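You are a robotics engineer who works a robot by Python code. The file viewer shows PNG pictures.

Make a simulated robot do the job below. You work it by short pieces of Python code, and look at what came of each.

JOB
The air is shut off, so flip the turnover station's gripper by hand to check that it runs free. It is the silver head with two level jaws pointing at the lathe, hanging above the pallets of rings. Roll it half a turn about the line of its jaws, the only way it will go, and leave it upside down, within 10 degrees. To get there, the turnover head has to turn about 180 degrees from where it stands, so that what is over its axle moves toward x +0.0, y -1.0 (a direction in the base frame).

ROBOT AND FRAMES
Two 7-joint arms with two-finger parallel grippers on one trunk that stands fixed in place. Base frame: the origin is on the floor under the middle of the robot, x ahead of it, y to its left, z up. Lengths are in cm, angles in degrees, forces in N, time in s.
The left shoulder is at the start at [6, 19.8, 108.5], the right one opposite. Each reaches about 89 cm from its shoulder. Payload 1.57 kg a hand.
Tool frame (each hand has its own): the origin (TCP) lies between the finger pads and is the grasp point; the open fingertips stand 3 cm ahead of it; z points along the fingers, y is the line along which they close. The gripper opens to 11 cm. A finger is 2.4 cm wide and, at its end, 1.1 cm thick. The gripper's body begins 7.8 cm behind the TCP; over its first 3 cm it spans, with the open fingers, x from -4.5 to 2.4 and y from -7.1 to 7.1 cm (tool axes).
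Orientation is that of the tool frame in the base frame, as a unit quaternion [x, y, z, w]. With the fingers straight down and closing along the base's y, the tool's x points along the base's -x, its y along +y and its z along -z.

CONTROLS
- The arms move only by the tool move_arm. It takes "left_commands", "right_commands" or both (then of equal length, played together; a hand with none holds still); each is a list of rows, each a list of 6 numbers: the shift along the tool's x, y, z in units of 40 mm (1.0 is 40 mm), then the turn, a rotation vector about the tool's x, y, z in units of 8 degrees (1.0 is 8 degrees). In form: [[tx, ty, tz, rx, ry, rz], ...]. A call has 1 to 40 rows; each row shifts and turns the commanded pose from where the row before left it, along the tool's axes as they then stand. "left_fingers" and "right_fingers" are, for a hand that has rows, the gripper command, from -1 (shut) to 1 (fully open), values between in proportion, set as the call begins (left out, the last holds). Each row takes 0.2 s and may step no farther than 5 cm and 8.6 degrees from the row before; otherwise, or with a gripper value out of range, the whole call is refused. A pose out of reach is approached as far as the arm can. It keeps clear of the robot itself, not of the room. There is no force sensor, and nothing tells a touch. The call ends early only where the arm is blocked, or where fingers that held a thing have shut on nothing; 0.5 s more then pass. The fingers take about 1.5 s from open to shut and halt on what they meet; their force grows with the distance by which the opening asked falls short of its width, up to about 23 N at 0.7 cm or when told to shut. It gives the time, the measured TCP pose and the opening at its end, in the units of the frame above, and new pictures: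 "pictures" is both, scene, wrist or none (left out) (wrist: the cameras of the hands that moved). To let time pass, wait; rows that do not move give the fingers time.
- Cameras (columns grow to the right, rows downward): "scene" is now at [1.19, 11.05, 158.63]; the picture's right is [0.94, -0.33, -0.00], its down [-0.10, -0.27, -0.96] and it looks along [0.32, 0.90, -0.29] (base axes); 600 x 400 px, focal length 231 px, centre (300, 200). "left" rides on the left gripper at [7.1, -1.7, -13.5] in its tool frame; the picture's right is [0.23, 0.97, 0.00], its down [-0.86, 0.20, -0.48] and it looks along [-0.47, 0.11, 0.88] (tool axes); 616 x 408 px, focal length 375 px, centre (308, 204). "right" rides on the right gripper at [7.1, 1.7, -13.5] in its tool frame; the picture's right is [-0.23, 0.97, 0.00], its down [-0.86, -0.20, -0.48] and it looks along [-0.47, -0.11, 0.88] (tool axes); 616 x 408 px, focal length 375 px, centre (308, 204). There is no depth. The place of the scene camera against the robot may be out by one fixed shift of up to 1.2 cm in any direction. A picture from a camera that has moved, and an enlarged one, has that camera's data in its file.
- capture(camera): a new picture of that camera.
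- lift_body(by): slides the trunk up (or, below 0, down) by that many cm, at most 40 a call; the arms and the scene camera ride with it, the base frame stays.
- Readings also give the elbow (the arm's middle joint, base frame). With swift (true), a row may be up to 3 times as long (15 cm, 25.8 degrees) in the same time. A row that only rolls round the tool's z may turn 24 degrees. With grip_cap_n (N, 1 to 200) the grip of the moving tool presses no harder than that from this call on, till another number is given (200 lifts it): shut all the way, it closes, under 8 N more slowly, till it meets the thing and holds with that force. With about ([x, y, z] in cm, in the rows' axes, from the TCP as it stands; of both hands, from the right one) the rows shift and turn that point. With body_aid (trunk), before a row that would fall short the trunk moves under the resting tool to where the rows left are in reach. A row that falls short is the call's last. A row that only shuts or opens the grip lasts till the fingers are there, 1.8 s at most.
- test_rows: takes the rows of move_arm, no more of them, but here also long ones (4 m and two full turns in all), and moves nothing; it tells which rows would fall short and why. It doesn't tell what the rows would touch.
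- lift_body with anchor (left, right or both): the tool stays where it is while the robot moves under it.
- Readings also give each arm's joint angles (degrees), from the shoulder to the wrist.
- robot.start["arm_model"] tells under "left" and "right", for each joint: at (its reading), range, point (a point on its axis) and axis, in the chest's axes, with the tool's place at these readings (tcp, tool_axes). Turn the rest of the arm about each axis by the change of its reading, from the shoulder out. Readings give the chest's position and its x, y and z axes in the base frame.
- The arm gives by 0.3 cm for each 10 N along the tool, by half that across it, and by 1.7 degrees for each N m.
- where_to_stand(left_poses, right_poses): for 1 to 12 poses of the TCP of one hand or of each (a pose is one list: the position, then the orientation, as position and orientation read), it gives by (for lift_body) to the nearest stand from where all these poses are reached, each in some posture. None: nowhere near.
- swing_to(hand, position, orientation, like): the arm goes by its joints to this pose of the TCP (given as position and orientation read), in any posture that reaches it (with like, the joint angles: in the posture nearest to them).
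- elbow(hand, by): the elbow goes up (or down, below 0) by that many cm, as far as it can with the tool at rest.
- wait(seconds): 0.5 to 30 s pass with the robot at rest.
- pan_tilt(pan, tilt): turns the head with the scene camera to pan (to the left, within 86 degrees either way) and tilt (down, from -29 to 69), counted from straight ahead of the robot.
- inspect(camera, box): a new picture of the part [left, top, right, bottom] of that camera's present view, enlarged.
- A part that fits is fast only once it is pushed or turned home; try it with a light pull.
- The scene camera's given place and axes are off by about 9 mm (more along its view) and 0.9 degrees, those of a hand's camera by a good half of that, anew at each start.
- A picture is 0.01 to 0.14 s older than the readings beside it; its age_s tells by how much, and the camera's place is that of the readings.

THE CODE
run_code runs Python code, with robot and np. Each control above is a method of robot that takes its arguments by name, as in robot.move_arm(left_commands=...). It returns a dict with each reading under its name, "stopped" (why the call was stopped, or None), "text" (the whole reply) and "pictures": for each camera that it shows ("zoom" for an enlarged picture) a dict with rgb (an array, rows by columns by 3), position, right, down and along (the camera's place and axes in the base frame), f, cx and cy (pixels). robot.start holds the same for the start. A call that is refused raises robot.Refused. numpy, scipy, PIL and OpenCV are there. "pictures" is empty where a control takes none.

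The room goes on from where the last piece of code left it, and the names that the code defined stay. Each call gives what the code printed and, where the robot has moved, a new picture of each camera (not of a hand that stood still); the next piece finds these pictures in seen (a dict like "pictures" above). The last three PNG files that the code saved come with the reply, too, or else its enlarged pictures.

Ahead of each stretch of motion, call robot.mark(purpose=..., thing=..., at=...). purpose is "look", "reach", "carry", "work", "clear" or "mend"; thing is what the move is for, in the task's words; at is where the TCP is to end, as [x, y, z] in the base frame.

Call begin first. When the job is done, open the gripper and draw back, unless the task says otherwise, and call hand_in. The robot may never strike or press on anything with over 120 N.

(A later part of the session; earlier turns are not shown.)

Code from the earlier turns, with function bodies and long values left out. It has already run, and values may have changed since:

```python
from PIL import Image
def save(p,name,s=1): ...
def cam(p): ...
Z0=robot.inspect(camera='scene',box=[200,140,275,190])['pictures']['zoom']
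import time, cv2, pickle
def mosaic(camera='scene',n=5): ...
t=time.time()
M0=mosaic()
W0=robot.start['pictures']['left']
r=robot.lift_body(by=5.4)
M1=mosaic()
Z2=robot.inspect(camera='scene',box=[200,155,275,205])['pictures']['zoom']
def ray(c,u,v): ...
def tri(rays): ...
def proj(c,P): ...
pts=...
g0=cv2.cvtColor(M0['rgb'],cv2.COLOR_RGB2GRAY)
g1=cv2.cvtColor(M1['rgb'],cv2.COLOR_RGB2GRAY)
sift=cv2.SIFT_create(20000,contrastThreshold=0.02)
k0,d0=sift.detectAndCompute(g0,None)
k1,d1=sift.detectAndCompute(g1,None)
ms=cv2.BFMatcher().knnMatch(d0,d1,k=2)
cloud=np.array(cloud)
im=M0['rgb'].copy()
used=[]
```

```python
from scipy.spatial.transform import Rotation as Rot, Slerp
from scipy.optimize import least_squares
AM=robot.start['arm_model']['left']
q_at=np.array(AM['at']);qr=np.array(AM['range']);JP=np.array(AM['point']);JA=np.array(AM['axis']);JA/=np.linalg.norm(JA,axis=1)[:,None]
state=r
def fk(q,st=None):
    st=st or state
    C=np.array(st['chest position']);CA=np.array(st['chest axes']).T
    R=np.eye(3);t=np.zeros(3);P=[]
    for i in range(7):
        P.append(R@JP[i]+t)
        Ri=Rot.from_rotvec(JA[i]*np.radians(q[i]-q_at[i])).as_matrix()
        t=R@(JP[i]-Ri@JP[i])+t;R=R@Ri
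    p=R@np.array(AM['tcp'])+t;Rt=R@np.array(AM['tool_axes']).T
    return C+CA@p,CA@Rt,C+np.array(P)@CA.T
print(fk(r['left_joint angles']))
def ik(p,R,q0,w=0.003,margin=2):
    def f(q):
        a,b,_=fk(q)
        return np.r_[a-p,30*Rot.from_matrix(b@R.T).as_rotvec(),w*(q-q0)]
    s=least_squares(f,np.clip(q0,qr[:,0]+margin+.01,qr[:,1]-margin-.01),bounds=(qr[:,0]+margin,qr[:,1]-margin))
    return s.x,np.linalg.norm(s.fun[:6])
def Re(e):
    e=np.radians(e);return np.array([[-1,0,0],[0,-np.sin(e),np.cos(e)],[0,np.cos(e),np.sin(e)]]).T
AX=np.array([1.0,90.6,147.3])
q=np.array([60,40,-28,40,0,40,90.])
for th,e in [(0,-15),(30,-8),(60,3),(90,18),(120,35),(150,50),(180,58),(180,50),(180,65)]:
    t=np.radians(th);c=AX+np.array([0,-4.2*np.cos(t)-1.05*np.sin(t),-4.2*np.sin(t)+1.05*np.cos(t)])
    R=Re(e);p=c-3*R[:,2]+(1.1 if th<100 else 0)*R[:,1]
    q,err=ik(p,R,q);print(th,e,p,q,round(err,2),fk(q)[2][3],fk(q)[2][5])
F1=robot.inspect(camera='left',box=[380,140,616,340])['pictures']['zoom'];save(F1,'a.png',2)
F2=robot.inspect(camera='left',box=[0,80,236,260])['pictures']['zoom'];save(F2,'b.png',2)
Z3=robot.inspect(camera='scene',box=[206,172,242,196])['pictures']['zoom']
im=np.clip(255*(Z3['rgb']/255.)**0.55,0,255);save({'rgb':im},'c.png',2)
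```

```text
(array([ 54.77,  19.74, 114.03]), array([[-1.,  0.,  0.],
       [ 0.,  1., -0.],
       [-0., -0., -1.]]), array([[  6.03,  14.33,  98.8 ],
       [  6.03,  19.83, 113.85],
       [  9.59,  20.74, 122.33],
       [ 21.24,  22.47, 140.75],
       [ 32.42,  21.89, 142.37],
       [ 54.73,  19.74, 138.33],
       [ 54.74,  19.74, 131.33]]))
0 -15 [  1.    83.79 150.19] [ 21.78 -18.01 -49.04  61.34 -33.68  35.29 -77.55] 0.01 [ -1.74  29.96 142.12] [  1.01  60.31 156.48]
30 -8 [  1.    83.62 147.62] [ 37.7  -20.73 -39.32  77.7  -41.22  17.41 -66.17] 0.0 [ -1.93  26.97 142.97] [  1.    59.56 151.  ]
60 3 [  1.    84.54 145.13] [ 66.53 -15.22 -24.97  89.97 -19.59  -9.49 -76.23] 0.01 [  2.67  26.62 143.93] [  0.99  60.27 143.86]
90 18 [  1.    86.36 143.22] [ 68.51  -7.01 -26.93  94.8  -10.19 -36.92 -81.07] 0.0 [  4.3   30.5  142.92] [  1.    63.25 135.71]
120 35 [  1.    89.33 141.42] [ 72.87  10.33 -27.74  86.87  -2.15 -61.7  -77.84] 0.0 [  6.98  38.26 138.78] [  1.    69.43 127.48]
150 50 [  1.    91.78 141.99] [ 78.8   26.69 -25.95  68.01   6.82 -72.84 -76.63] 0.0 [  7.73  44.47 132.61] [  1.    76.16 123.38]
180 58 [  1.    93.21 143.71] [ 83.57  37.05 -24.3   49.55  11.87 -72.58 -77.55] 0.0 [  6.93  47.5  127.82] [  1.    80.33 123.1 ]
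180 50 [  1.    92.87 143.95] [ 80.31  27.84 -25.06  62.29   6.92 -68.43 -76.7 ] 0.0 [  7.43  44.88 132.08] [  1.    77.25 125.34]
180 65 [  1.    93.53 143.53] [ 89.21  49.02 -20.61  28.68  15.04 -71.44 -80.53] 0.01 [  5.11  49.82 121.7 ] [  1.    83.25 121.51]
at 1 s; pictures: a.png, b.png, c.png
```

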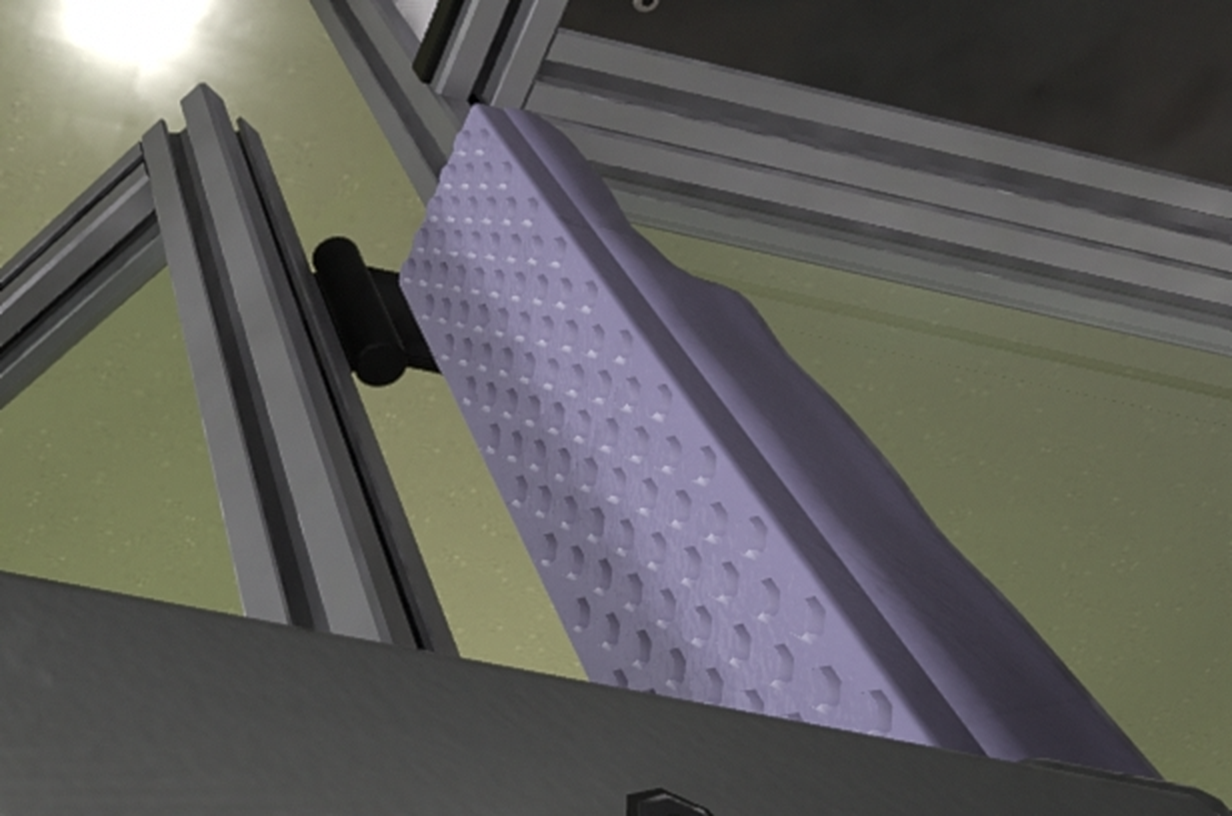

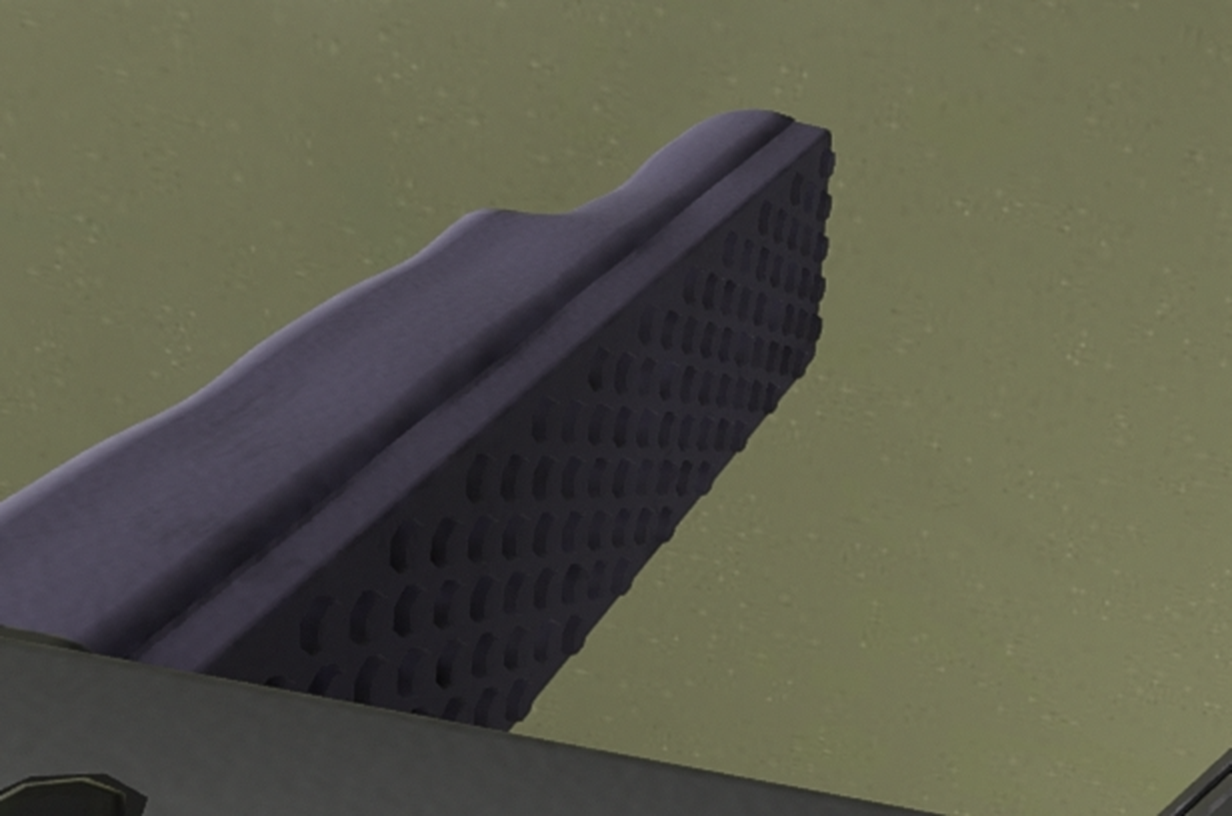

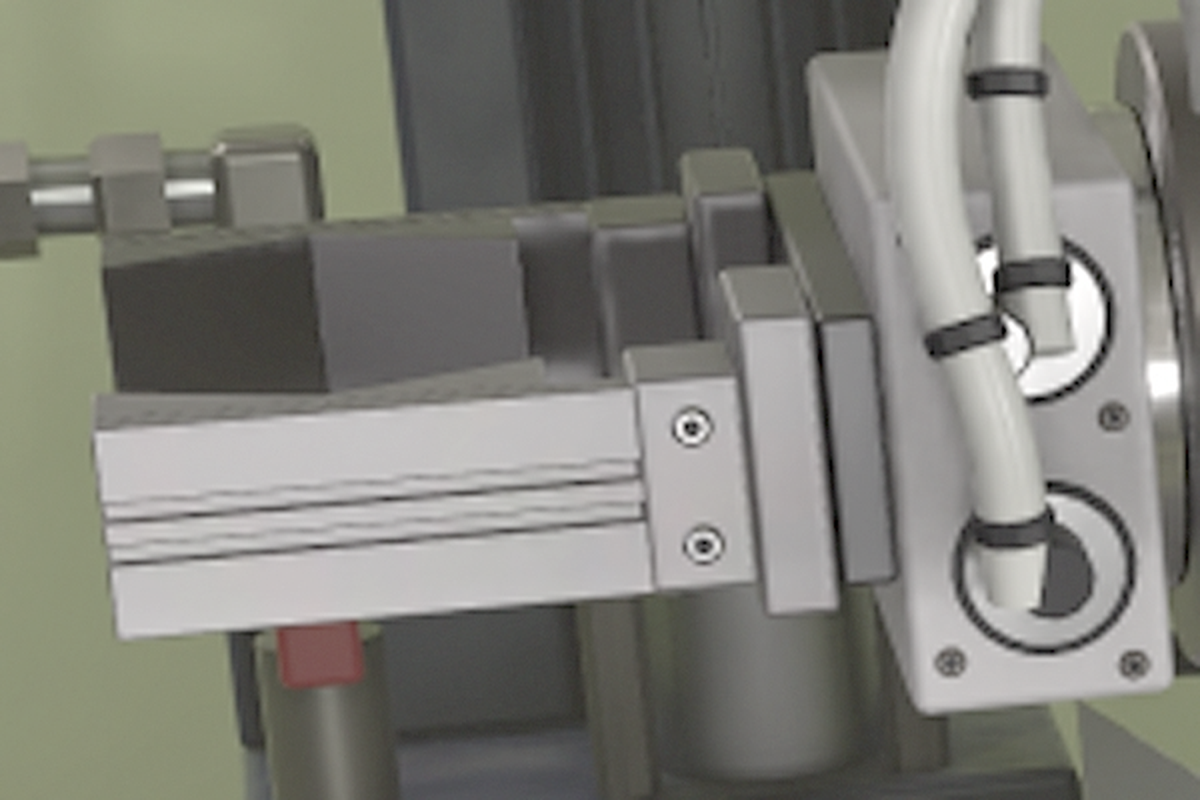

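```python
def onplane(c,u,v,ax,val):
    o,d=ray(c,u,v);return o+d*(val-o[ax])/d[ax]
for k,(u,v) in {'n out tip':(95,431),'n in tip':(97,395),'n V':(330,393),'n in root':(542,358),'n neck':(545,380),'n out root':(636,388),'n mount in':(624,349),'f in tip':(105,268),'f out tip':(104,234),'f V':(312,237),'f in root':(516,239),'f out root':(590,201),'f mount in':(594,228)}.items():
    print(k,onplane(Z3,u/2,v/2,2,148.3))
def totool(c,st):
    R=Rot.from_quat(st['left_orientation']).as_matrix();p=np.array(st['left_position'])
    d=dict(cam(c));d['position']=R.T@(c['position']-p)
    for k in('right','down','along'):d[k]=R.T@c[k]
    return d
f1=totool(F1,r);f2=totool(F2,r);print(f1)
for u,v in [(474,104),(401,280),(590,680),(925,742)]: print('f1 pad',onplane(f1,u/2,v/2,1,5.5))
for u,v in [(829,131),(815,355),(510,730),(200,672)]: print('f2 pad',onplane(f2,u/2,v/2,1,-5.5))
for u,v in [(829,131),(795,120),(755,110),(710,118),(665,148),(620,188),(570,212),(480,210),(410,260),(300,318),(0,505)]: print('f2 prof',onplane(f2,u/2,v/2,0,1.2),onplane(f2,u/2,v/2,0,1.0))
for u,v in [(474,104),(505,108),(540,115),(580,152),(630,222),(690,275),(745,295),(790,360),(1160,775)]: print('f1 prof',onplane(f1,u/2,v/2,0,1.2),onplane(f1,u/2,v/2,0,1.0))
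W1=seen['left']
print('door post bottom',tri([ray(W0,369,177),ray(W1,363,161)]),'hinge',tri([ray(W0,418,257),ray(W1,407,229)]))
```

```text
n out tip [ -2.5   85.56 148.3 ]
n in tip [ -2.52  87.25 148.3 ]
n V [ -0.37  86.57 148.3 ]
n in root [  1.63  87.56 148.3 ]
n neck [  1.63  86.48 148.3 ]
n out root [  2.46  85.79 148.3 ]
n mount in [  2.41  87.73 148.3 ]
f in tip [ -2.62  93.84 148.3 ]
f out tip [ -2.68  95.8  148.3 ]
f V [ -0.56  94.86 148.3 ]
f in root [  1.52  93.99 148.3 ]
f out root [  2.34  95.95 148.3 ]
f mount in [  2.33  94.34 148.3 ]
{'position': array([  7.2 ,  -1.76, -13.43]), 'right': array([ 0.23,  0.97, -0.  ]), 'down': array([-0.85,  0.2 , -0.48]), 'along': array([-0.47,  0.11,  0.88]), 'f': 765.6, 'cx': -12.3, 'cy': 130.6, 'age_s': 0.115}
f1 pad [1.76 5.5  3.05]
f1 pad [-0.63  5.5   3.03]
f1 pad [-0.76  5.5  -3.7 ]
f1 pad [ 1.65  5.5  -6.66]
f2 pad [ 2.58 -5.5   0.74]
f2 pad [ 0.5  -5.5   0.82]
f2 pad [ 0.55 -5.5  -5.18]
f2 pad [ 2.65 -5.5  -7.78]
f2 prof [ 1.2  -6.62  4.96] [ 1.   -6.78  5.58]
f2 prof [ 1.2  -7.01  5.08] [ 1.   -7.19  5.69]
f2 prof [ 1.2  -7.45  5.11] [ 1.   -7.64  5.73]
f2 prof [ 1.2  -7.73  4.52] [ 1.   -7.92  5.12]
f2 prof [ 1.2  -7.75  3.32] [ 1.   -7.95  3.87]
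f2 prof [ 1.2  -7.67  2.  ] [ 1.   -7.87  2.51]
f2 prof [ 1.2  -7.78  1.18] [ 1.   -7.98  1.66]
f2 prof [ 1.2  -8.37  0.8 ] [ 1.   -8.59  1.27]
f2 prof [ 1.2  -8.32 -0.49] [ 1.   -8.54 -0.06]
f2 prof [ 1.2  -8.42 -1.84] [ 1.   -8.64 -1.46]
f2 prof [ 1.2  -8.43 -4.83] [ 1.   -8.66 -4.55]
f1 prof [1.2  6.25 4.76] [1.   6.52 5.37]
f1 prof [1.2  6.72 4.88] [1.   7.   5.49]
f1 prof [1.2  7.21 4.91] [1.   7.51 5.52]
f1 prof [1.2  7.37 3.83] [1.   7.67 4.41]
f1 prof [1.2  7.24 1.88] [1.   7.54 2.4 ]
f1 prof [1.2  7.47 0.75] [1.   7.78 1.23]
f1 prof [1.2  8.   0.54] [1.   8.33 1.  ]
f1 prof [ 1.2   7.83 -0.8 ] [ 1.    8.15 -0.38]
f1 prof [ 1.2   7.9  -6.02] [ 1.    8.22 -5.77]
door post bottom (array([66.79, 31.2 , 74.37]), [0.018433033639096555, 0.01843303363908913]) hinge (array([69.16, 35.6 , 88.36]), [0.04979148349801836, 0.049791483498008035])
at 1 s; pictures: none, as the robot has not moved
```

```python
def gsave(p,name,s=2,g=0.6): save({'rgb':np.clip(255*(np.asarray(p['rgb'])/255.)**g,0,255)},name,s)
G1=robot.inspect(camera='left',box=[385,155,485,221])['pictures']['zoom'];gsave(G1,'a.png',2,0.8)
G2=robot.inspect(camera='left',box=[115,98,221,168])['pictures']['zoom'];gsave(G2,'b.png')
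G3=robot.capture(camera='left')['pictures']['left'];gsave(G3,'c.png',2.5)
st1=r
```

```text
at 1 s; pictures: a.png, b.png, c.png
```

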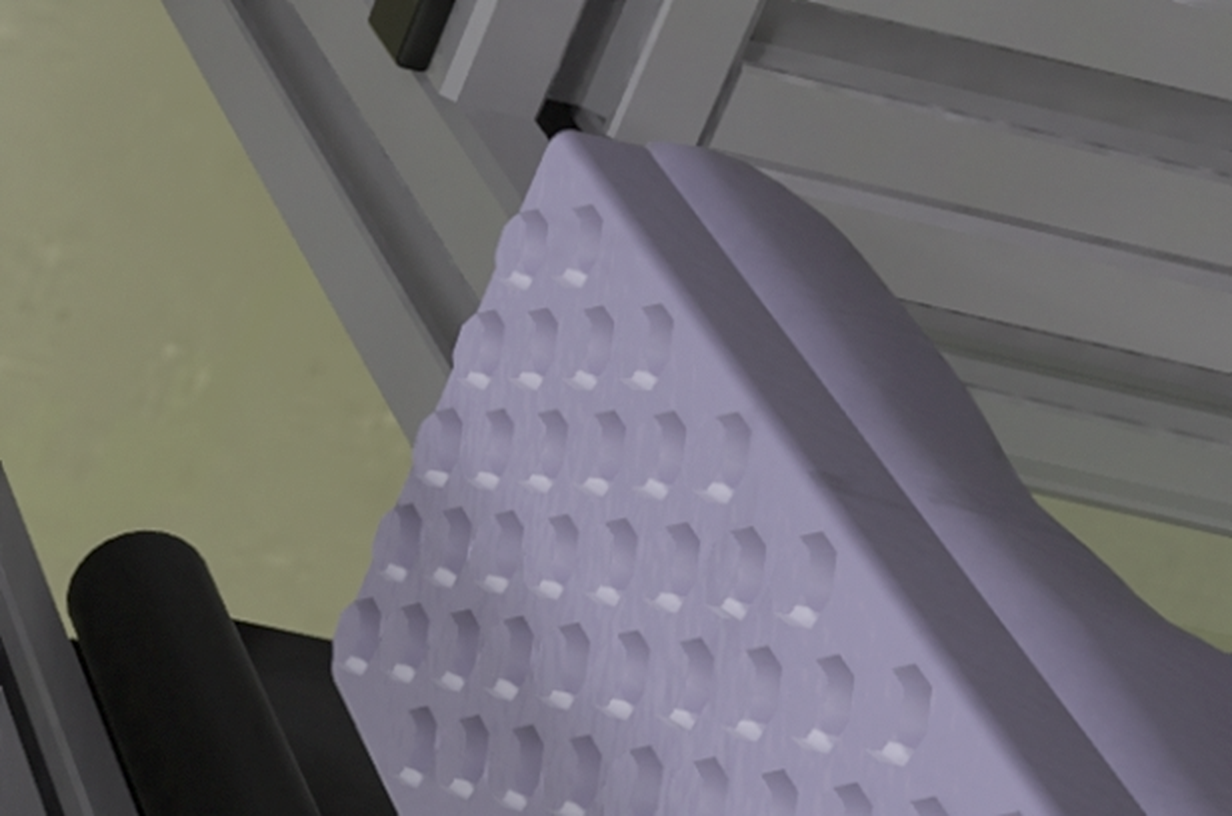

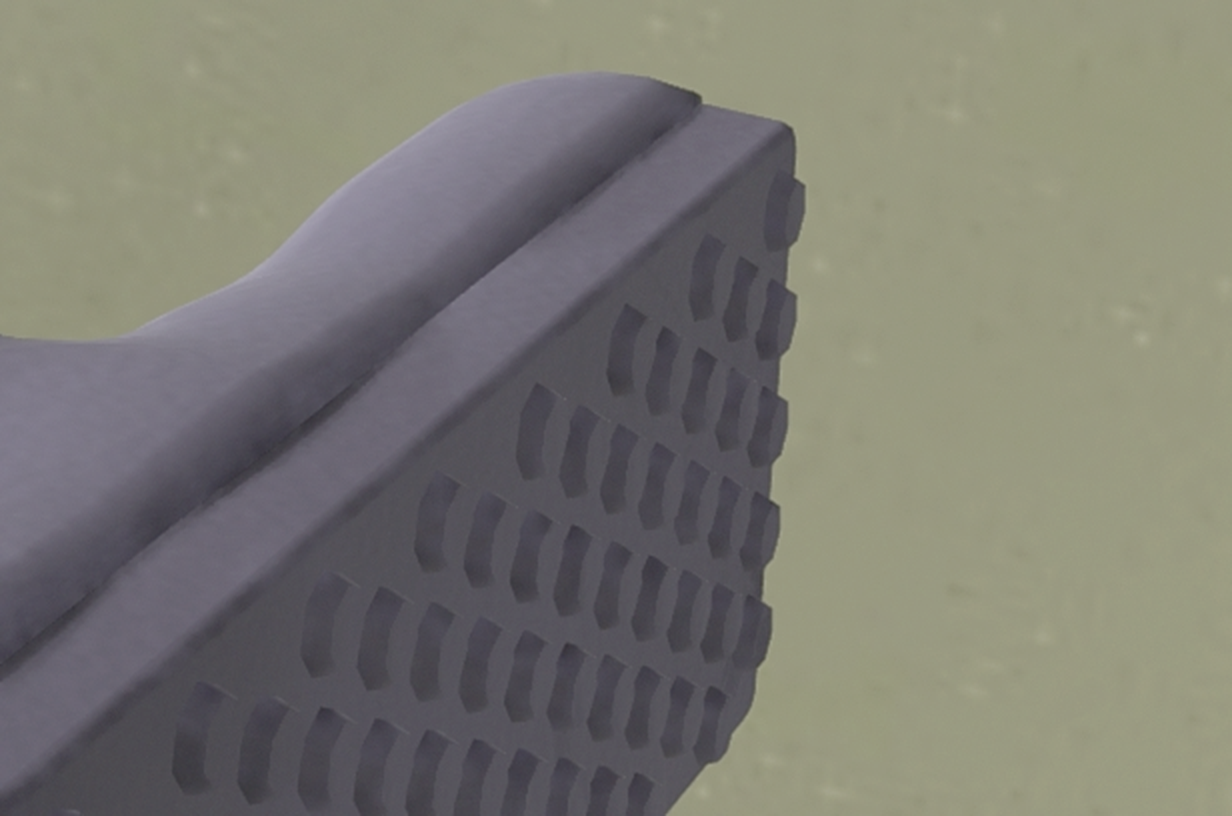

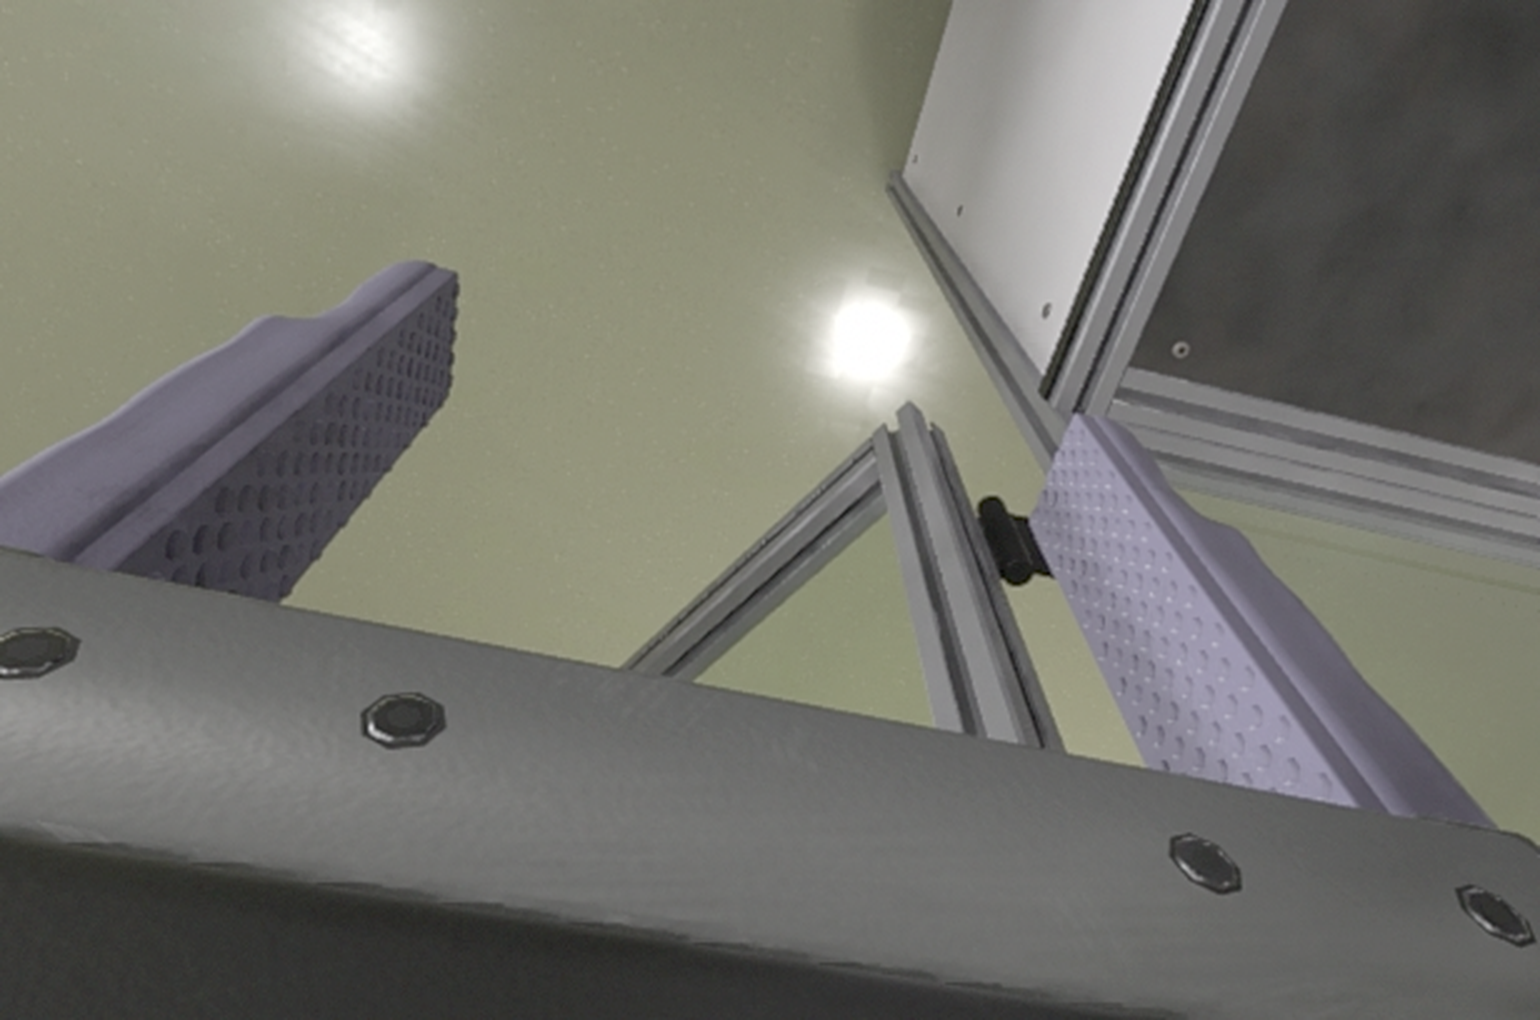

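```python
def norm(c,u,v,s=2): return np.array([(u/s-c['cx'])/c['f'],(v/s-c['cy'])/c['f']])
Rn=np.array([[0.2279,0.9737,0],[-0.8555,0.2003,-0.478],[-0.4655,0.109,0.8783]]).T
U,_,Vt=np.linalg.svd(Rn);Rn=U@Vt;tn=np.array([7.1,-1.7,-13.5])
def mount(x): return Rot.from_rotvec(np.radians(x[3:6])).as_matrix()@Rn, tn+x[:3]
def pn(R,t,P):
    d=R.T@(np.array(P)-t);return d[:2]/d[2]
fobs=[(norm(G1,562,127),1,1),(norm(G1,331,672),-1,1),(norm(G2,797,124),1,-1),(norm(G2,754,712),-1,-1)]
eobs=[(norm(F1,590,680),-1,1),(norm(F1,925,742),1,1),(norm(F2,505,730),-1,-1),(norm(F2,200,672),1,-1)]
def fres(x,hw,hy,zt):
    R,t=mount(x);res=[]
    for n,sx,sy in fobs: res+=list((pn(R,t,[sx*hw,sy*hy,zt])-n)*375/0.5)
    for n,sx,sy in eobs:
        a=pn(R,t,[sx*hw,sy*hy,zt]);b=pn(R,t,[sx*hw,sy*hy,-5]);d=(b-a)/np.linalg.norm(b-a)
        res.append((d[0]*(n-a)[1]-d[1]*(n-a)[0])*375/1.0)
    return res
def f(x): return np.r_[fres(x,*x[6:9]),x[:3]/0.4,x[3:6]/0.4,(x[6]-1.2)/0.1,(x[7]-5.55)/0.05,(x[8]-3)/0.1]
s=least_squares(f,np.r_[np.zeros(6),1.2,5.55,3]);print(s.x,s.fun);xm=s.x
def tcam(c,x):
    R,t=mount(x);return dict(position=t,right=R[:,0],down=R[:,1],along=R[:,2],f=c['f'],cx=c['cx'],cy=c['cy'])
f2=tcam(F2,xm);f1=tcam(F1,xm)
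for u,v in [(829,131),(795,120),(755,110),(710,118),(665,148),(620,188),(570,212),(480,210),(410,260),(300,318),(0,505)]: print('f2 prof',onplane(f2,u/2,v/2,0,1.2),onplane(f2,u/2,v/2,0,1.0))
for u,v in [(474,104),(505,108),(540,115),(580,152),(630,222),(690,275),(745,295),(790,360),(1160,775)]: print('f1 prof',onplane(f1,u/2,v/2,0,1.2),onplane(f1,u/2,v/2,0,1.0))
```

```text
[-0.67  0.47  0.56  0.49 -0.27 -0.1   1.18  5.59  2.97] [-0.27  0.43 -0.01 -0.37  0.04  0.07 -0.23 -0.2  -0.57  0.63  0.65 -0.03 -1.67  1.16  1.39  1.22 -0.68 -0.24 -0.19  0.79 -0.35]
f2 prof [ 1.2  -5.59  2.85] [ 1.   -5.75  3.46]
f2 prof [ 1.2  -5.93  2.94] [ 1.   -6.11  3.55]
f2 prof [ 1.2  -6.31  2.96] [ 1.   -6.5   3.57]
f2 prof [ 1.2  -6.54  2.45] [ 1.   -6.74  3.04]
f2 prof [ 1.2  -6.55  1.43] [ 1.   -6.75  1.97]
f2 prof [ 1.2  -6.47  0.3 ] [ 1.   -6.67  0.8 ]
f2 prof [ 1.2  -6.56 -0.41] [ 1.   -6.77  0.07]
f2 prof [ 1.2  -7.07 -0.74] [ 1.   -7.29 -0.27]
f2 prof [ 1.2  -7.02 -1.84] [ 1.   -7.24 -1.42]
f2 prof [ 1.2  -7.09 -3.01] [ 1.   -7.32 -2.63]
f2 prof [ 1.2  -7.08 -5.58] [ 1.   -7.31 -5.3 ]
f1 prof [1.2  5.55 2.89] [1.   5.81 3.49]
f1 prof [1.2  5.95 3.  ] [1.   6.22 3.61]
f1 prof [1.2  6.38 3.03] [1.   6.67 3.64]
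f1 prof [1.2  6.53 2.11] [1.   6.83 2.69]
f1 prof [1.2  6.45 0.43] [1.   6.74 0.94]
f1 prof [ 1.2   6.66 -0.54] [ 1.    6.96 -0.07]
f1 prof [ 1.2   7.13 -0.72] [ 1.    7.45 -0.25]
f1 prof [ 1.2   7.   -1.88] [ 1.    7.32 -1.45]
f1 prof [ 1.2   7.13 -6.4 ] [ 1.    7.45 -6.15]
at 1 s; pictures: none, as the robot has not moved
```

```python
q0=np.array(state['left_joint angles'])
Ppre=np.array([1.2,76.5,151.0]);Rpre=Re(-5)
for seed in ([60,0,-30,80,-10,10,-70],[70,-20,-15,80,-10,10,-70],[40,-10,-50,80,-30,10,-70]):
    qt,err=ik(Ppre,Rpre,np.array(seed,float));print(qt,err,fk(qt)[2][3])
qt,err=ik(Ppre,Rpre,np.array([60,0,-30,80,-10,10,-70.]))
for s_ in np.linspace(0,1,11):
    p,R,P=fk(q0+(qt-q0)*s_);print(round(s_,1),p,'z',R[:,2],'x',R[:,0],'wrist',P[5],'elbow',P[3],'cam',p+R@tn)
def pose(st): return np.array(st['left_position']),Rot.from_quat(st['left_orientation']).as_matrix()
def torows(p,R,poses):
    rows=[]
    for a,B in poses:
        rows.append([float(v) for v in np.r_[R.T@(a-p)/4,np.degrees(Rot.from_matrix(R.T@B).as_rotvec())/8]]);p,R=a,B
    A=np.array(rows);print('rows',len(rows),'max step',4*np.linalg.norm(A[:,:3],axis=1).max(),8*np.linalg.norm(A[:,3:],axis=1).max())
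    return rows
```

```text
[ 67.06 -28.87 -17.46  88.34 -20.82  14.26 -79.79] 0.0009515795813597775 [  0.41  19.77 144.36]
[ 68.38 -28.68 -16.94  88.35 -17.85  14.06 -82.16] 0.0006292459794477772 [  0.72  19.75 144.41]
[ 58.31 -30.37 -20.69  88.34 -38.95  16.39 -65.88] 0.0022984365837762258 [ -1.71  20.02 143.89]
0.0 [ 54.77  19.74 114.03] z [ 0. -0. -1.] x [-1.  0. -0.] wrist [ 54.73  19.74 138.33] elbow [ 21.24  22.47 140.75] cam [ 47.65  18.04 127.52]
0.1 [ 56.32  28.66 114.73] z [ 0.13 -0.02 -0.99] x [-0.99 -0.02 -0.13] wrist [ 53.23  29.06 138.83] elbow [ 19.72  26.24 140.93] cam [ 47.59  27.06 127.25]
0.2 [ 56.11  38.15 115.87] z [ 0.25  0.02 -0.97] x [-0.97 -0.03 -0.25] wrist [ 50.    37.65 139.39] elbow [ 17.41  29.26 141.12] cam [ 45.91  35.92 127.13]
0.3 [ 53.96  47.76 117.57] z [ 0.36  0.11 -0.93] x [-0.93 -0.04 -0.36] wrist [ 45.26  45.12 140.11] elbow [ 14.53  31.37 141.36] cam [ 42.64  44.34 127.36]
0.4 [ 49.81  56.99 119.94] z [ 0.43  0.24 -0.87] x [-0.89 -0.02 -0.45] wrist [ 39.32  51.19 141.08] elbow [ 11.33  32.45 141.69] cam [ 37.85  51.98 128.15]
0.5 [ 43.78  65.27 123.09] z [ 0.46  0.4  -0.79] x [-0.87  0.02 -0.5 ] wrist [ 32.55  55.63 142.36] elbow [  8.1   32.45 142.11] cam [ 31.69  58.5  129.67]
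0.6 [ 36.16  72.05 127.08] z [ 0.44  0.57 -0.7 ] x [-0.87  0.07 -0.5 ] wrist [ 25.38  58.31 143.97] elbow [  5.13  31.42 142.61] cam [ 24.42  63.51 132.06]
0.7 [ 27.42  76.83 131.94] z [ 0.38  0.73 -0.57] x [-0.89  0.11 -0.44] wrist [ 18.25  59.19 145.92] elbow [  2.68  29.45 143.15] cam [ 16.45  66.67 135.39]
0.8 [ 18.18  79.25 137.65] z [ 0.27  0.86 -0.43] x [-0.93  0.13 -0.34] wrist [ 11.58  58.36 148.14] elbow [  0.97  26.7  143.67] cam [  8.29  67.69 139.66]
0.9 [  9.18  79.13 144.06] z [ 0.14  0.95 -0.27] x [-0.98  0.09 -0.18] wrist [  5.79  55.97 150.58] elbow [  0.18  23.39 144.1 ] cam [  0.61  66.42 144.76]
1.0 [  1.2  76.5 151. ] z [ 0.    1.   -0.09] x [-1.  0. -0.] wrist [  1.2   52.29 153.12] elbow [  0.41  19.77 144.36] cam [ -5.9   62.9  150.48]
at 1 s; pictures: none, as the robot has not moved
```

```python
p0,R0=pose(state)
Ppre=np.array([1.2,78.5,151.0])
def bez(P,s):
    P=[np.array(a,float) for a in P]
    while len(P)>1: P=[a*(1-s)+b*s for a,b in zip(P[:-1],P[1:])]
    return P[0]
sl=Slerp([0,1],Rot.from_matrix([R0,Rpre]))
def way(s):
    p=bez([p0,[51,38,118],[14,67,141],Ppre],s)
    R=Rot.from_rotvec(np.radians([0,-24*np.sin(np.pi*s),0])).as_matrix()@sl(s).as_matrix()
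    return p,R
q=q0.copy()
for s_ in np.linspace(0,1,16):
    p,R=way(s_);q,err=ik(p,R,q,margin=1);P=fk(q)[2]
    Rc,tc=mount(xm);n=pn(R@Rc,p+R@tc,AX)*375.3+[308,204]
    print(round(s_,2),p,q,round(err,2),'wr',P[5],'el',P[3],n.round())
N=24
rows=torows(p0,R0,[way(s_) for s_ in np.linspace(0,1,N+1)[1:]])
print(robot.test_rows(left_commands=rows)['text'])
```

```text
0.0 [ 55.02  19.91 113.89] [-29.21  27.02 -28.16  77.31  -7.62  79.95   5.01] 0.0 wr [ 55.07  19.96 138.19] el [ 21.55  22.42 140.58] [-610.  386.]
0.07 [ 53.79  23.67 114.95] [-32.66  19.85 -30.38  85.29 -16.56  74.68   7.46] 0.0 wr [ 51.74  21.31 139.05] el [ 18.29  24.06 142.03] [-752.  392.]
0.13 [ 51.79  27.66 116.47] [-35.84  11.17 -31.64  93.5  -27.54  71.33  11.97] 0.0 wr [ 47.79  22.92 139.96] el [ 14.42  26.49 142.96] [-1000.   407.]
0.2 [ 49.11  31.85 118.37] [-37.33   1.36 -30.78 101.09 -39.74  71.06  17.34] 0.0 wr [ 43.48  24.78 140.93] el [ 10.2   29.56 143.01] [-1498.   453.]
0.27 [ 45.85  36.17 120.6 ] [-36.5   -8.72 -27.93 107.46 -50.97  73.59  21.19] 0.0 wr [ 39.02  26.84 141.97] el [  5.82  32.56 142.13] [-2879.   617.]
0.33 [ 42.12  40.58 123.12] [-34.08 -18.26 -24.4  112.17 -60.    77.44  21.97] 0.0 wr [ 34.56  29.08 143.14] el [  1.46  34.81 140.62] [-21021.   3066.]
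0.4 [ 38.03  45.04 125.85] [-27.62 -26.3  -19.1  114.97 -65.95  80.    18.98] 0.0 wr [ 30.23  31.47 144.44] el [ -2.81  35.41 139.17] [4344. -419.]
0.47 [ 33.66  49.48 128.74] [-18.73 -32.77 -14.15 115.76 -69.48  80.    13.  ] 0.0 wr [ 26.11  33.98 145.87] el [ -6.69  34.28 138.17] [2041. -130.]
0.53 [ 29.12  53.85 131.75] [-13.51 -38.29 -12.85 114.66 -73.54  80.     6.  ] 0.0 wr [ 22.22  36.59 147.39] el [ -9.66  33.18 137.04] [1351.  -58.]
0.6 [ 24.52  58.12 134.8 ] [-10.97 -42.58 -13.65 111.97 -78.44  80.    -1.6 ] 0.0 wr [ 18.6   39.24 148.92] el [-11.73  32.47 135.92] [1009.  -31.]
0.67 [ 19.95  62.22 137.85] [ -8.88 -45.41 -15.16 108.09 -83.3   78.7   -9.68] 0.0 wr [ 15.22  41.92 150.35] el [-13.09  31.79 135.15] [795. -17.]
0.73 [ 15.52  66.11 140.83] [ -7.33 -47.06 -17.3  103.46 -88.09  76.03 -17.83] 0.0 wr [ 12.07  44.59 151.59] el [-13.87  31.31 134.69] [642.  -5.]
0.8 [ 11.33  69.73 143.7 ] [ -6.44 -47.88 -19.96  98.48 -92.74  72.07 -25.72] 0.0 wr [  9.11  47.2  152.53] el [-14.28  31.09 134.42] [522.  10.]
0.87 [  7.48  73.03 146.38] [ -6.27 -48.25 -23.    93.49 -97.21  66.92 -33.16] 0.0 wr [  6.32  49.72 153.12] el [-14.47  31.16 134.19] [423.  32.]
0.93 [  4.07  75.98 148.84] [  -6.81  -48.51  -26.27   88.76 -101.46   60.78  -39.99] 0.0 wr [  3.68  52.1  153.32] el [-14.57  31.47 133.91] [339.  61.]
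1.0 [  1.2  78.5 151. ] [  -7.93  -48.9   -29.57   84.52 -105.49   53.88  -46.09] 0.0 wr [  1.2   54.29 153.12] el [-14.67  31.98 133.49] [270.  97.]
rows 24 max step 4.37340054953037 4.734101258463384
every row is in reach
at 1 s; pictures: scene
```

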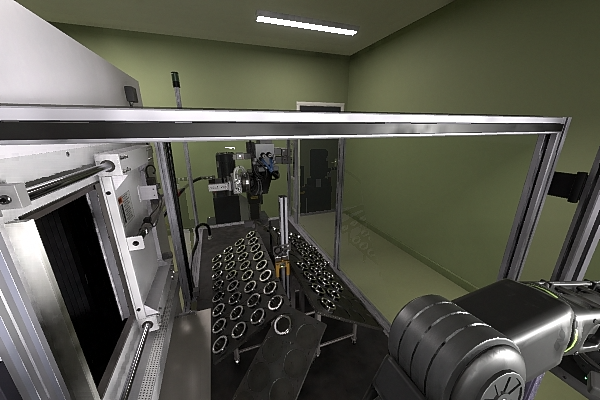

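```python
qt,err=ik(Ppre,Rpre,np.array([60,-20,-20,85,-20,14,-78.]));print(qt)
q0,_=ik(p0,R0,q0,margin=0.5)
def way(s):
    q=q0+(qt-q0)*s
    b=np.sin(np.pi*s**0.65)**2
    q=q+b*np.array([3,-5,0,13,0,-3,0])
    p,R,_=fk(q);return p,R
q=q0.copy()
def toolpts(p,R):
    pts=[[x,y,z] for x in(-4.5,2.4) for y in(-7.1,7.1) for z in(-7.8,-14)]+[[x,y,3] for x in(-1.2,1.2) for y in(-6.6,6.6)]+[[10,-1.7,-13.5]]
    return p+np.array(pts)@R.T
for s_ in np.linspace(0,1,21):
    p,R=way(s_);q,err=ik(p,R,q,margin=1);P=fk(q)[2];T=toolpts(p,R)
    print(round(s_,2),p,q.round(),round(err,2),'wr',P[5].round(),'el',P[3].round(),'xmax',T[:,0].max().round(1),'z',T[:,2].min().round(),T[:,2].max().round())
```

```text
[ 63.41 -25.52 -20.46  84.52 -21.98  14.44 -79.12]
0.0 [ 55.02  19.91 113.89] [-29.  27. -28.  77.  -8.  80.   5.] 0.0 wr [ 55.  20. 138.] el [ 22.  22. 141.] xmax 59.5 z 111.0 128.0
0.05 [ 55.1   24.72 113.28] [-25.  24. -30.  80.  -7.  76.   0.] 0.0 wr [ 54.  25. 138.] el [ 21.  24. 141.] xmax 59.4 z 110.0 128.0
0.1 [ 54.45  29.56 112.49] [-22.  20. -31.  83.  -7.  72.  -5.] 0.0 wr [ 52.  30. 137.] el [ 19.  26. 141.] xmax 58.5 z 109.0 127.0
0.15 [ 53.4   34.23 111.87] [-18.  17. -33.  87.  -8.  68.  -9.] 0.0 wr [ 50.  35. 136.] el [ 18.  28. 141.] xmax 57.2 z 109.0 127.0
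0.2 [ 52.14  38.74 111.54] [-15.  13. -35.  89.  -8.  64. -14.] 0.0 wr [ 48.  39. 135.] el [ 16.  29. 142.] xmax 55.6 z 108.0 126.0
0.25 [ 50.73  43.13 111.59] [-12.  10. -37.  91.  -8.  61. -18.] 0.0 wr [ 45.  43. 135.] el [ 15.  30. 142.] xmax 53.9 z 108.0 126.0
0.3 [ 49.2   47.45 112.05] [-10.   7. -39.  92.  -9.  57. -22.] 0.0 wr [ 43.  46. 135.] el [ 13.  31. 142.] xmax 52.0 z 109.0 127.0
0.35 [ 47.51  51.73 112.94] [ -8.   4. -41.  93. -11.  54. -26.] 0.0 wr [ 40.  49. 136.] el [ 11.  32. 142.] xmax 50.3 z 109.0 128.0
0.4 [ 45.61  55.98 114.25] [ -6.   1. -42.  93. -13.  51. -29.] 0.0 wr [ 37.  51. 136.] el [ 10.  32. 142.] xmax 48.7 z 110.0 130.0
0.45 [ 43.43  60.16 115.98] [ -5.  -2. -44.  92. -15.  48. -32.] 0.0 wr [ 34.  54. 137.] el [  8.  33. 142.] xmax 46.7 z 111.0 132.0
0.5 [ 40.91  64.18 118.09] [ -3.  -4. -45.  92. -18.  45. -35.] 0.0 wr [ 31.  56. 138.] el [  6.  33. 142.] xmax 44.4 z 113.0 134.0
0.55 [ 38.03  67.98 120.56] [ -1.  -7. -46.  91. -22.  43. -37.] 0.0 wr [ 28.  57. 140.] el [  5.  33. 142.] xmax 41.7 z 115.0 137.0
0.6 [ 34.76  71.45 123.33] [  1. -11. -46.  89. -27.  41. -38.] 0.0 wr [ 25.  58. 141.] el [  3.  33. 142.] xmax 38.5 z 117.0 139.0
0.65 [ 31.12  74.49 126.37] [  3. -14. -45.  88. -32.  39. -40.] 0.0 wr [ 22.  59. 143.] el [  1.  32. 142.] xmax 34.9 z 120.0 142.0
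0.7 [ 27.15  77.02 129.63] [  6. -17. -44.  87. -37.  37. -41.] 0.0 wr [ 18.  60. 144.] el [ -0.  32. 142.] xmax 30.9 z 123.0 145.0
0.75 [ 22.92  78.96 133.04] [ 10. -19. -42.  86. -42.  35. -43.] 0.0 wr [ 15.  60. 146.] el [ -2.  31. 142.] xmax 26.6 z 126.0 148.0
0.8 [ 18.52  80.24 136.57] [ 14. -22. -40.  85. -48.  33. -44.] 0.0 wr [ 12.  59. 147.] el [ -3.  30. 142.] xmax 22.3 z 129.0 150.0
0.85 [ 14.03  80.85 140.17] [ 18. -25. -38.  85. -53.  31. -45.] 0.0 wr [  9.  59. 149.] el [ -4.  29. 142.] xmax 18.1 z 133.0 153.0
0.9 [  9.57  80.75 143.8 ] [ 23. -28. -35.  84. -58.  30. -46.] 0.0 wr [  6.  58. 150.] el [ -5.  27. 142.] xmax 13.9 z 137.0 155.0
0.95 [  5.26  79.96 147.42] [ 28. -30. -33.  84. -64.  28. -47.] 0.0 wr [  4.  56. 152.] el [ -6.  25. 142.] xmax 9.8 z 140.0 157.0
1.0 [  1.2  78.5 151. ] [ 33. -33. -30.  85. -69.  26. -48.] 0.0 wr [  1.  54. 153.] el [ -7.  24. 142.] xmax 5.7 z 144.0 159.0
at 1 s; pictures: none, as the robot has not moved
```

```python
def way(s):
    p=bez([p0,[53,42,116],[38,70,129],[5,67,147],Ppre],s)
    R=Rot.from_rotvec(np.radians([0,-22*np.sin(np.pi*s**1.2),0])).as_matrix()@sl(s**1.7).as_matrix()
    return p,R
q=q0.copy()
for s_ in np.linspace(0,1,21):
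    p,R=way(s_);q,err=ik(p,R,q,margin=1);P=fk(q)[2];T=toolpts(p,R)
    Rc,tc=mount(xm);n=pn(R@Rc,p+R@tc,AX)*375.3+[308,204]
    print(round(s_,2),p.round(1),q.round(),round(err,2),'wr',P[5].round(),'el',P[3].round(),'xmax',T[:,0].max().round(1),'ymax',T[:,1].max().round(1),'z',T[:,2].min().round(),T[:,2].max().round(),n.round())
ss=np.r_[0.012,np.linspace(0.04,0.76,19),0.785,0.80]
rowsA=torows(p0,R0,[way(s_) for s_ in ss])
rowsAll=torows(p0,R0,[way(s_) for s_ in np.r_[ss,np.linspace(.83,1,7)]])
print(robot.test_rows(left_commands=rowsAll)['text'])
```

```text
0.0 [ 55.   19.9 113.9] [-29.  27. -28.  77.  -8.  80.   5.] 0.0 wr [ 55.  20. 138.] el [ 22.  22. 141.] xmax 59.5 ymax 27.0 z 111.0 128.0 [-610.  386.]
0.05 [ 54.4  24.4 114.5] [-27.  23. -30.  80. -10.  78.   1.] 0.0 wr [ 54.  24. 139.] el [ 20.  24. 141.] xmax 58.7 ymax 31.4 z 111.0 129.0 [-556.  376.]
0.1 [ 53.4  29.  115.4] [-26.  18. -32.  83. -12.  76.  -2.] 0.0 wr [ 52.  28. 140.] el [ 18.  26. 142.] xmax 57.3 ymax 35.8 z 112.0 130.0 [-526.  365.]
0.15 [ 52.   33.5 116.5] [-25.  13. -33.  85. -16.  74.  -5.] 0.0 wr [ 49.  32. 141.] el [ 16.  28. 142.] xmax 55.6 ymax 40.3 z 113.0 131.0 [-520.  355.]
0.2 [ 50.2  38.  118. ] [-24.   7. -35.  88. -20.  73.  -8.] 0.0 wr [ 46.  36. 142.] el [ 13.  29. 143.] xmax 53.5 ymax 44.8 z 114.0 133.0 [-540.  348.]
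0.25 [ 48.   42.2 119.7] [-23.   1. -36.  89. -24.  72. -10.] 0.0 wr [ 43.  39. 143.] el [ 10.  31. 143.] xmax 51.0 ymax 49.2 z 116.0 135.0 [-593.  344.]
0.3 [ 45.5  46.3 121.6] [-22.  -5. -36.  91. -30.  72. -11.] 0.0 wr [ 39.  42. 145.] el [  7.  32. 142.] xmax 48.2 ymax 53.3 z 117.0 137.0 [-695.  347.]
0.35 [ 42.6  50.1 123.6] [-21. -11. -35.  91. -35.  72. -13.] 0.0 wr [ 36.  44. 146.] el [  4.  33. 142.] xmax 45.2 ymax 57.2 z 119.0 140.0 [-884.  364.]
0.4 [ 39.4  53.6 125.9] [-19. -16. -34.  91. -40.  73. -15.] 0.0 wr [ 32.  46. 148.] el [  1.  34. 141.] xmax 42.1 ymax 60.8 z 121.0 142.0 [-1264.   411.]
0.45 [ 35.9  56.8 128.2] [-17. -21. -32.  91. -45.  74. -17.] 0.0 wr [ 28.  48. 149.] el [ -1.  34. 140.] xmax 38.9 ymax 64.0 z 123.0 144.0 [-2272.   563.]
0.5 [ 32.3  59.7 130.7] [-14. -26. -30.  90. -49.  75. -20.] 0.0 wr [ 24.  49. 151.] el [ -4.  34. 140.] xmax 35.4 ymax 66.9 z 125.0 147.0 [-10546.   1914.]
0.55 [ 28.5  62.2 133.2] [-12. -29. -28.  89. -53.  76. -23.] 0.0 wr [ 21.  50. 153.] el [ -6.  34. 139.] xmax 31.8 ymax 69.4 z 127.0 149.0 [4201. -534.]
0.6 [ 24.6  64.5 135.7] [ -9. -32. -27.  87. -57.  77. -26.] 0.0 wr [ 17.  50. 154.] el [ -7.  33. 139.] xmax 28.0 ymax 71.6 z 129.0 152.0 [1793. -148.]
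0.65 [ 20.7  66.5 138.2] [ -7. -35. -25.  85. -61.  77. -30.] 0.0 wr [ 14.  51. 155.] el [ -8.  32. 138.] xmax 24.4 ymax 73.4 z 132.0 154.0 [1151.  -52.]
0.7 [ 16.9  68.3 140.6] [ -5. -37. -24.  83. -65.  76. -33.] 0.0 wr [ 11.  51. 156.] el [ -9.  32. 138.] xmax 21.0 ymax 75.0 z 134.0 156.0 [848. -10.]
0.75 [ 13.2  69.9 142.9] [ -3. -38. -23.  82. -69.  74. -37.] 0.0 wr [  9.  51. 157.] el [-10.  31. 138.] xmax 17.7 ymax 76.3 z 136.0 158.0 [667.  15.]
0.8 [  9.8  71.5 145. ] [ -1. -40. -23.  81. -73.  72. -40.] 0.0 wr [  7.  51. 157.] el [-11.  30. 137.] xmax 14.7 ymax 77.5 z 138.0 159.0 [544.  34.]
0.85 [  6.8  73.  147. ] [  0. -41. -24.  81. -78.  67. -43.] 0.0 wr [  5.  51. 157.] el [-12.  30. 137.] xmax 11.8 ymax 78.5 z 140.0 160.0 [451.  50.]
0.9 [  4.3  74.6 148.6] [  2. -43. -25.  82. -84.  62. -45.] 0.0 wr [  3.  52. 156.] el [-13.  29. 137.] xmax 9.3 ymax 79.6 z 141.0 160.0 [379.  65.]
0.95 [  2.4  76.4 150. ] [  2. -44. -27.  83. -90.  55. -46.] 0.0 wr [  2.  53. 155.] el [-13.  29. 136.] xmax 7.2 ymax 80.7 z 143.0 160.0 [319.  81.]
1.0 [  1.2  78.5 151. ] [  2. -45. -31.  85. -98.  46. -44.] 0.0 wr [  1.  54. 153.] el [-14.  29. 136.] xmax 5.7 ymax 82.1 z 144.0 159.0 [270.  97.]
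rows 22 max step 4.2090287927942605 5.02269148160757
rows 29 max step 4.2090287927942605 5.02269148160757
every row is in reach
at 1 s; pictures: scene
```

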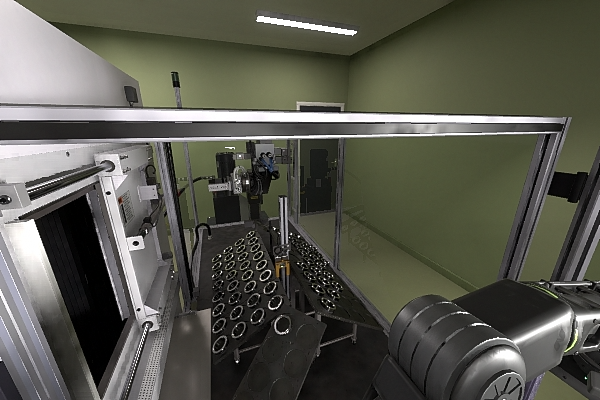

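```python
def way(s):
    p,R,P=fk(q0+(qt-q0)*s);w=p-24.3*R[:,2]
    d=w-P[1];d[2]=0;d/=np.linalg.norm(d)
    w=w-3.5*np.sin(np.pi*s**0.8)*d
    R=Rot.from_rotvec(np.radians([0,-17*np.sin(np.pi*s**1.1),0])).as_matrix()@sl(s**1.6).as_matrix()
    return w+24.3*R[:,2],R
q=q0.copy()
for s_ in np.linspace(0,1,21):
    p,R=way(s_);q,err=ik(p,R,q,margin=1);P=fk(q)[2];T=toolpts(p,R)
    Rc,tc=mount(xm);n=pn(R@Rc,p+R@tc,AX)*375.3+[308,204]
    print(round(s_,2),p.round(1),q.round(),round(err,2),'wr',P[5].round(),'el',P[3].round(),'xmax',T[:,0].max().round(1),'tip',(p+3*R[:,2]).round(),'z',T[:,2].min().round(),T[:,2].max().round(),n.round())
ss=np.r_[0.012,np.linspace(0.04,0.81,21),0.837,0.85]
rowsA=torows(p0,R0,[way(s_) for s_ in ss])
rowsAll=torows(p0,R0,[way(s_) for s_ in np.r_[ss,np.linspace(.88,1,5)]])
print(robot.test_rows(left_commands=rowsAll)['text'])
```

```text
0.0 [ 55.   19.9 113.9] [-29.  27. -28.  77.  -8.  80.   5.] 0.0 wr [ 55.  20. 138.] el [ 22.  22. 141.] xmax 59.5 tip [ 55.  20. 111.] z 111.0 128.0 [-610.  386.]
0.05 [ 54.4  24.7 114.2] [-27.  23. -30.  81. -10.  78.   1.] 0.0 wr [ 54.  24. 138.] el [ 20.  24. 141.] xmax 58.6 tip [ 54.  25. 111.] z 111.0 128.0 [-551.  374.]
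0.1 [ 53.7  29.6 114.6] [-25.  19. -32.  83. -12.  75.  -3.] 0.0 wr [ 52.  29. 139.] el [ 19.  26. 142.] xmax 57.7 tip [ 54.  30. 112.] z 111.0 129.0 [-512.  365.]
0.15 [ 52.8  34.5 115. ] [-23.  15. -34.  85. -15.  72.  -7.] 0.0 wr [ 50.  33. 139.] el [ 17.  27. 142.] xmax 56.5 tip [ 53.  35. 112.] z 111.0 130.0 [-492.  358.]
0.2 [ 51.7  39.3 115.5] [-21.  12. -36.  86. -17.  70. -10.] 0.0 wr [ 48.  37. 139.] el [ 15.  29. 142.] xmax 55.1 tip [ 52.  40. 113.] z 112.0 131.0 [-487.  353.]
0.25 [ 50.2  43.9 116.2] [-19.   9. -38.  87. -20.  67. -14.] 0.0 wr [ 46.  40. 140.] el [ 14.  30. 142.] xmax 53.4 tip [ 51.  44. 113.] z 112.0 132.0 [-501.  349.]
0.3 [ 48.4  48.5 117. ] [-17.   5. -40.  88. -23.  65. -16.] 0.0 wr [ 43.  43. 140.] el [ 12.  31. 142.] xmax 51.4 tip [ 49.  49. 114.] z 113.0 133.0 [-537.  348.]
0.35 [ 46.2  52.8 118. ] [-16.   2. -41.  89. -27.  63. -19.] 0.0 wr [ 41.  46. 141.] el [ 10.  32. 142.] xmax 49.2 tip [ 47.  54. 115.] z 113.0 134.0 [-601.  352.]
0.4 [ 43.7  57.  119.1] [-14.  -2. -43.  89. -31.  60. -21.] 0.0 wr [ 38.  49. 141.] el [  8.  32. 142.] xmax 46.8 tip [ 44.  58. 116.] z 114.0 135.0 [-707.  364.]
0.45 [ 40.9  60.9 120.4] [-13.  -5. -44.  89. -35.  59. -23.] 0.0 wr [ 35.  51. 142.] el [  6.  33. 142.] xmax 44.0 tip [ 42.  62. 118.] z 115.0 137.0 [-888.  391.]
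0.5 [ 37.8  64.5 121.9] [-11.  -9. -44.  89. -39.  57. -24.] 0.0 wr [ 32.  53. 142.] el [  4.  33. 142.] xmax 41.0 tip [ 39.  66. 119.] z 116.0 138.0 [-1223.   450.]
0.55 [ 34.3  67.9 123.6] [ -8. -12. -44.  89. -44.  56. -26.] 0.0 wr [ 28.  55. 143.] el [  3.  33. 142.] xmax 37.8 tip [ 35.  70. 121.] z 117.0 140.0 [-2004.   600.]
0.6 [ 30.6  70.9 125.5] [ -6. -15. -44.  89. -49.  55. -27.] 0.0 wr [ 25.  56. 144.] el [  1.  33. 141.] xmax 34.4 tip [ 31.  73. 123.] z 119.0 142.0 [-5648.  1335.]
0.65 [ 26.7  73.6 127.7] [ -3. -19. -43.  89. -54.  53. -29.] 0.0 wr [ 22.  57. 145.] el [ -1.  33. 141.] xmax 30.7 tip [ 27.  76. 126.] z 121.0 143.0 [ 6794. -1208.]
0.7 [ 22.6  75.8 130.2] [ -0. -22. -42.  88. -59.  52. -31.] 0.0 wr [ 19.  58. 146.] el [ -3.  32. 141.] xmax 27.0 tip [ 23.  78. 128.] z 123.0 145.0 [2096. -256.]
0.75 [ 18.5  77.6 132.9] [  2. -25. -41.  88. -64.  50. -33.] 0.0 wr [ 15.  58. 147.] el [ -5.  32. 141.] xmax 23.1 tip [ 19.  80. 131.] z 126.0 148.0 [1219.  -82.]
0.8 [ 14.5  78.9 136. ] [  5. -28. -39.  87. -68.  48. -35.] 0.0 wr [ 12.  58. 148.] el [ -6.  31. 140.] xmax 19.3 tip [ 15.  81. 134.] z 129.0 150.0 [840.  -9.]
0.85 [ 10.6  79.6 139.4] [  8. -31. -38.  86. -73.  46. -37.] 0.0 wr [  9.  58. 149.] el [ -7.  30. 140.] xmax 15.5 tip [ 11.  82. 138.] z 132.0 152.0 [622.  33.]
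0.9 [  7.1  79.9 143. ] [ 11. -33. -36.  86. -77.  43. -39.] 0.0 wr [  6.  57. 151.] el [ -9.  29. 140.] xmax 12.0 tip [  7.  83. 142.] z 136.0 155.0 [474.  60.]
0.95 [  3.9  79.5 146.9] [ 13. -36. -34.  85. -82.  40. -42.] 0.0 wr [  4.  56. 152.] el [-10.  27. 139.] xmax 8.6 tip [  4.  82. 146.] z 140.0 157.0 [362.  81.]
1.0 [  1.2  78.5 151. ] [ 16. -39. -32.  85. -86.  36. -44.] 0.0 wr [  1.  54. 153.] el [-11.  26. 139.] xmax 5.7 tip [  1.  81. 151.] z 144.0 159.0 [270.  97.]
rows 24 max step 4.039266227342485 4.847753636648761
rows 29 max step 4.039266227342485 4.847753636648761
every row is in reach
at 1 s; pictures: scene
```

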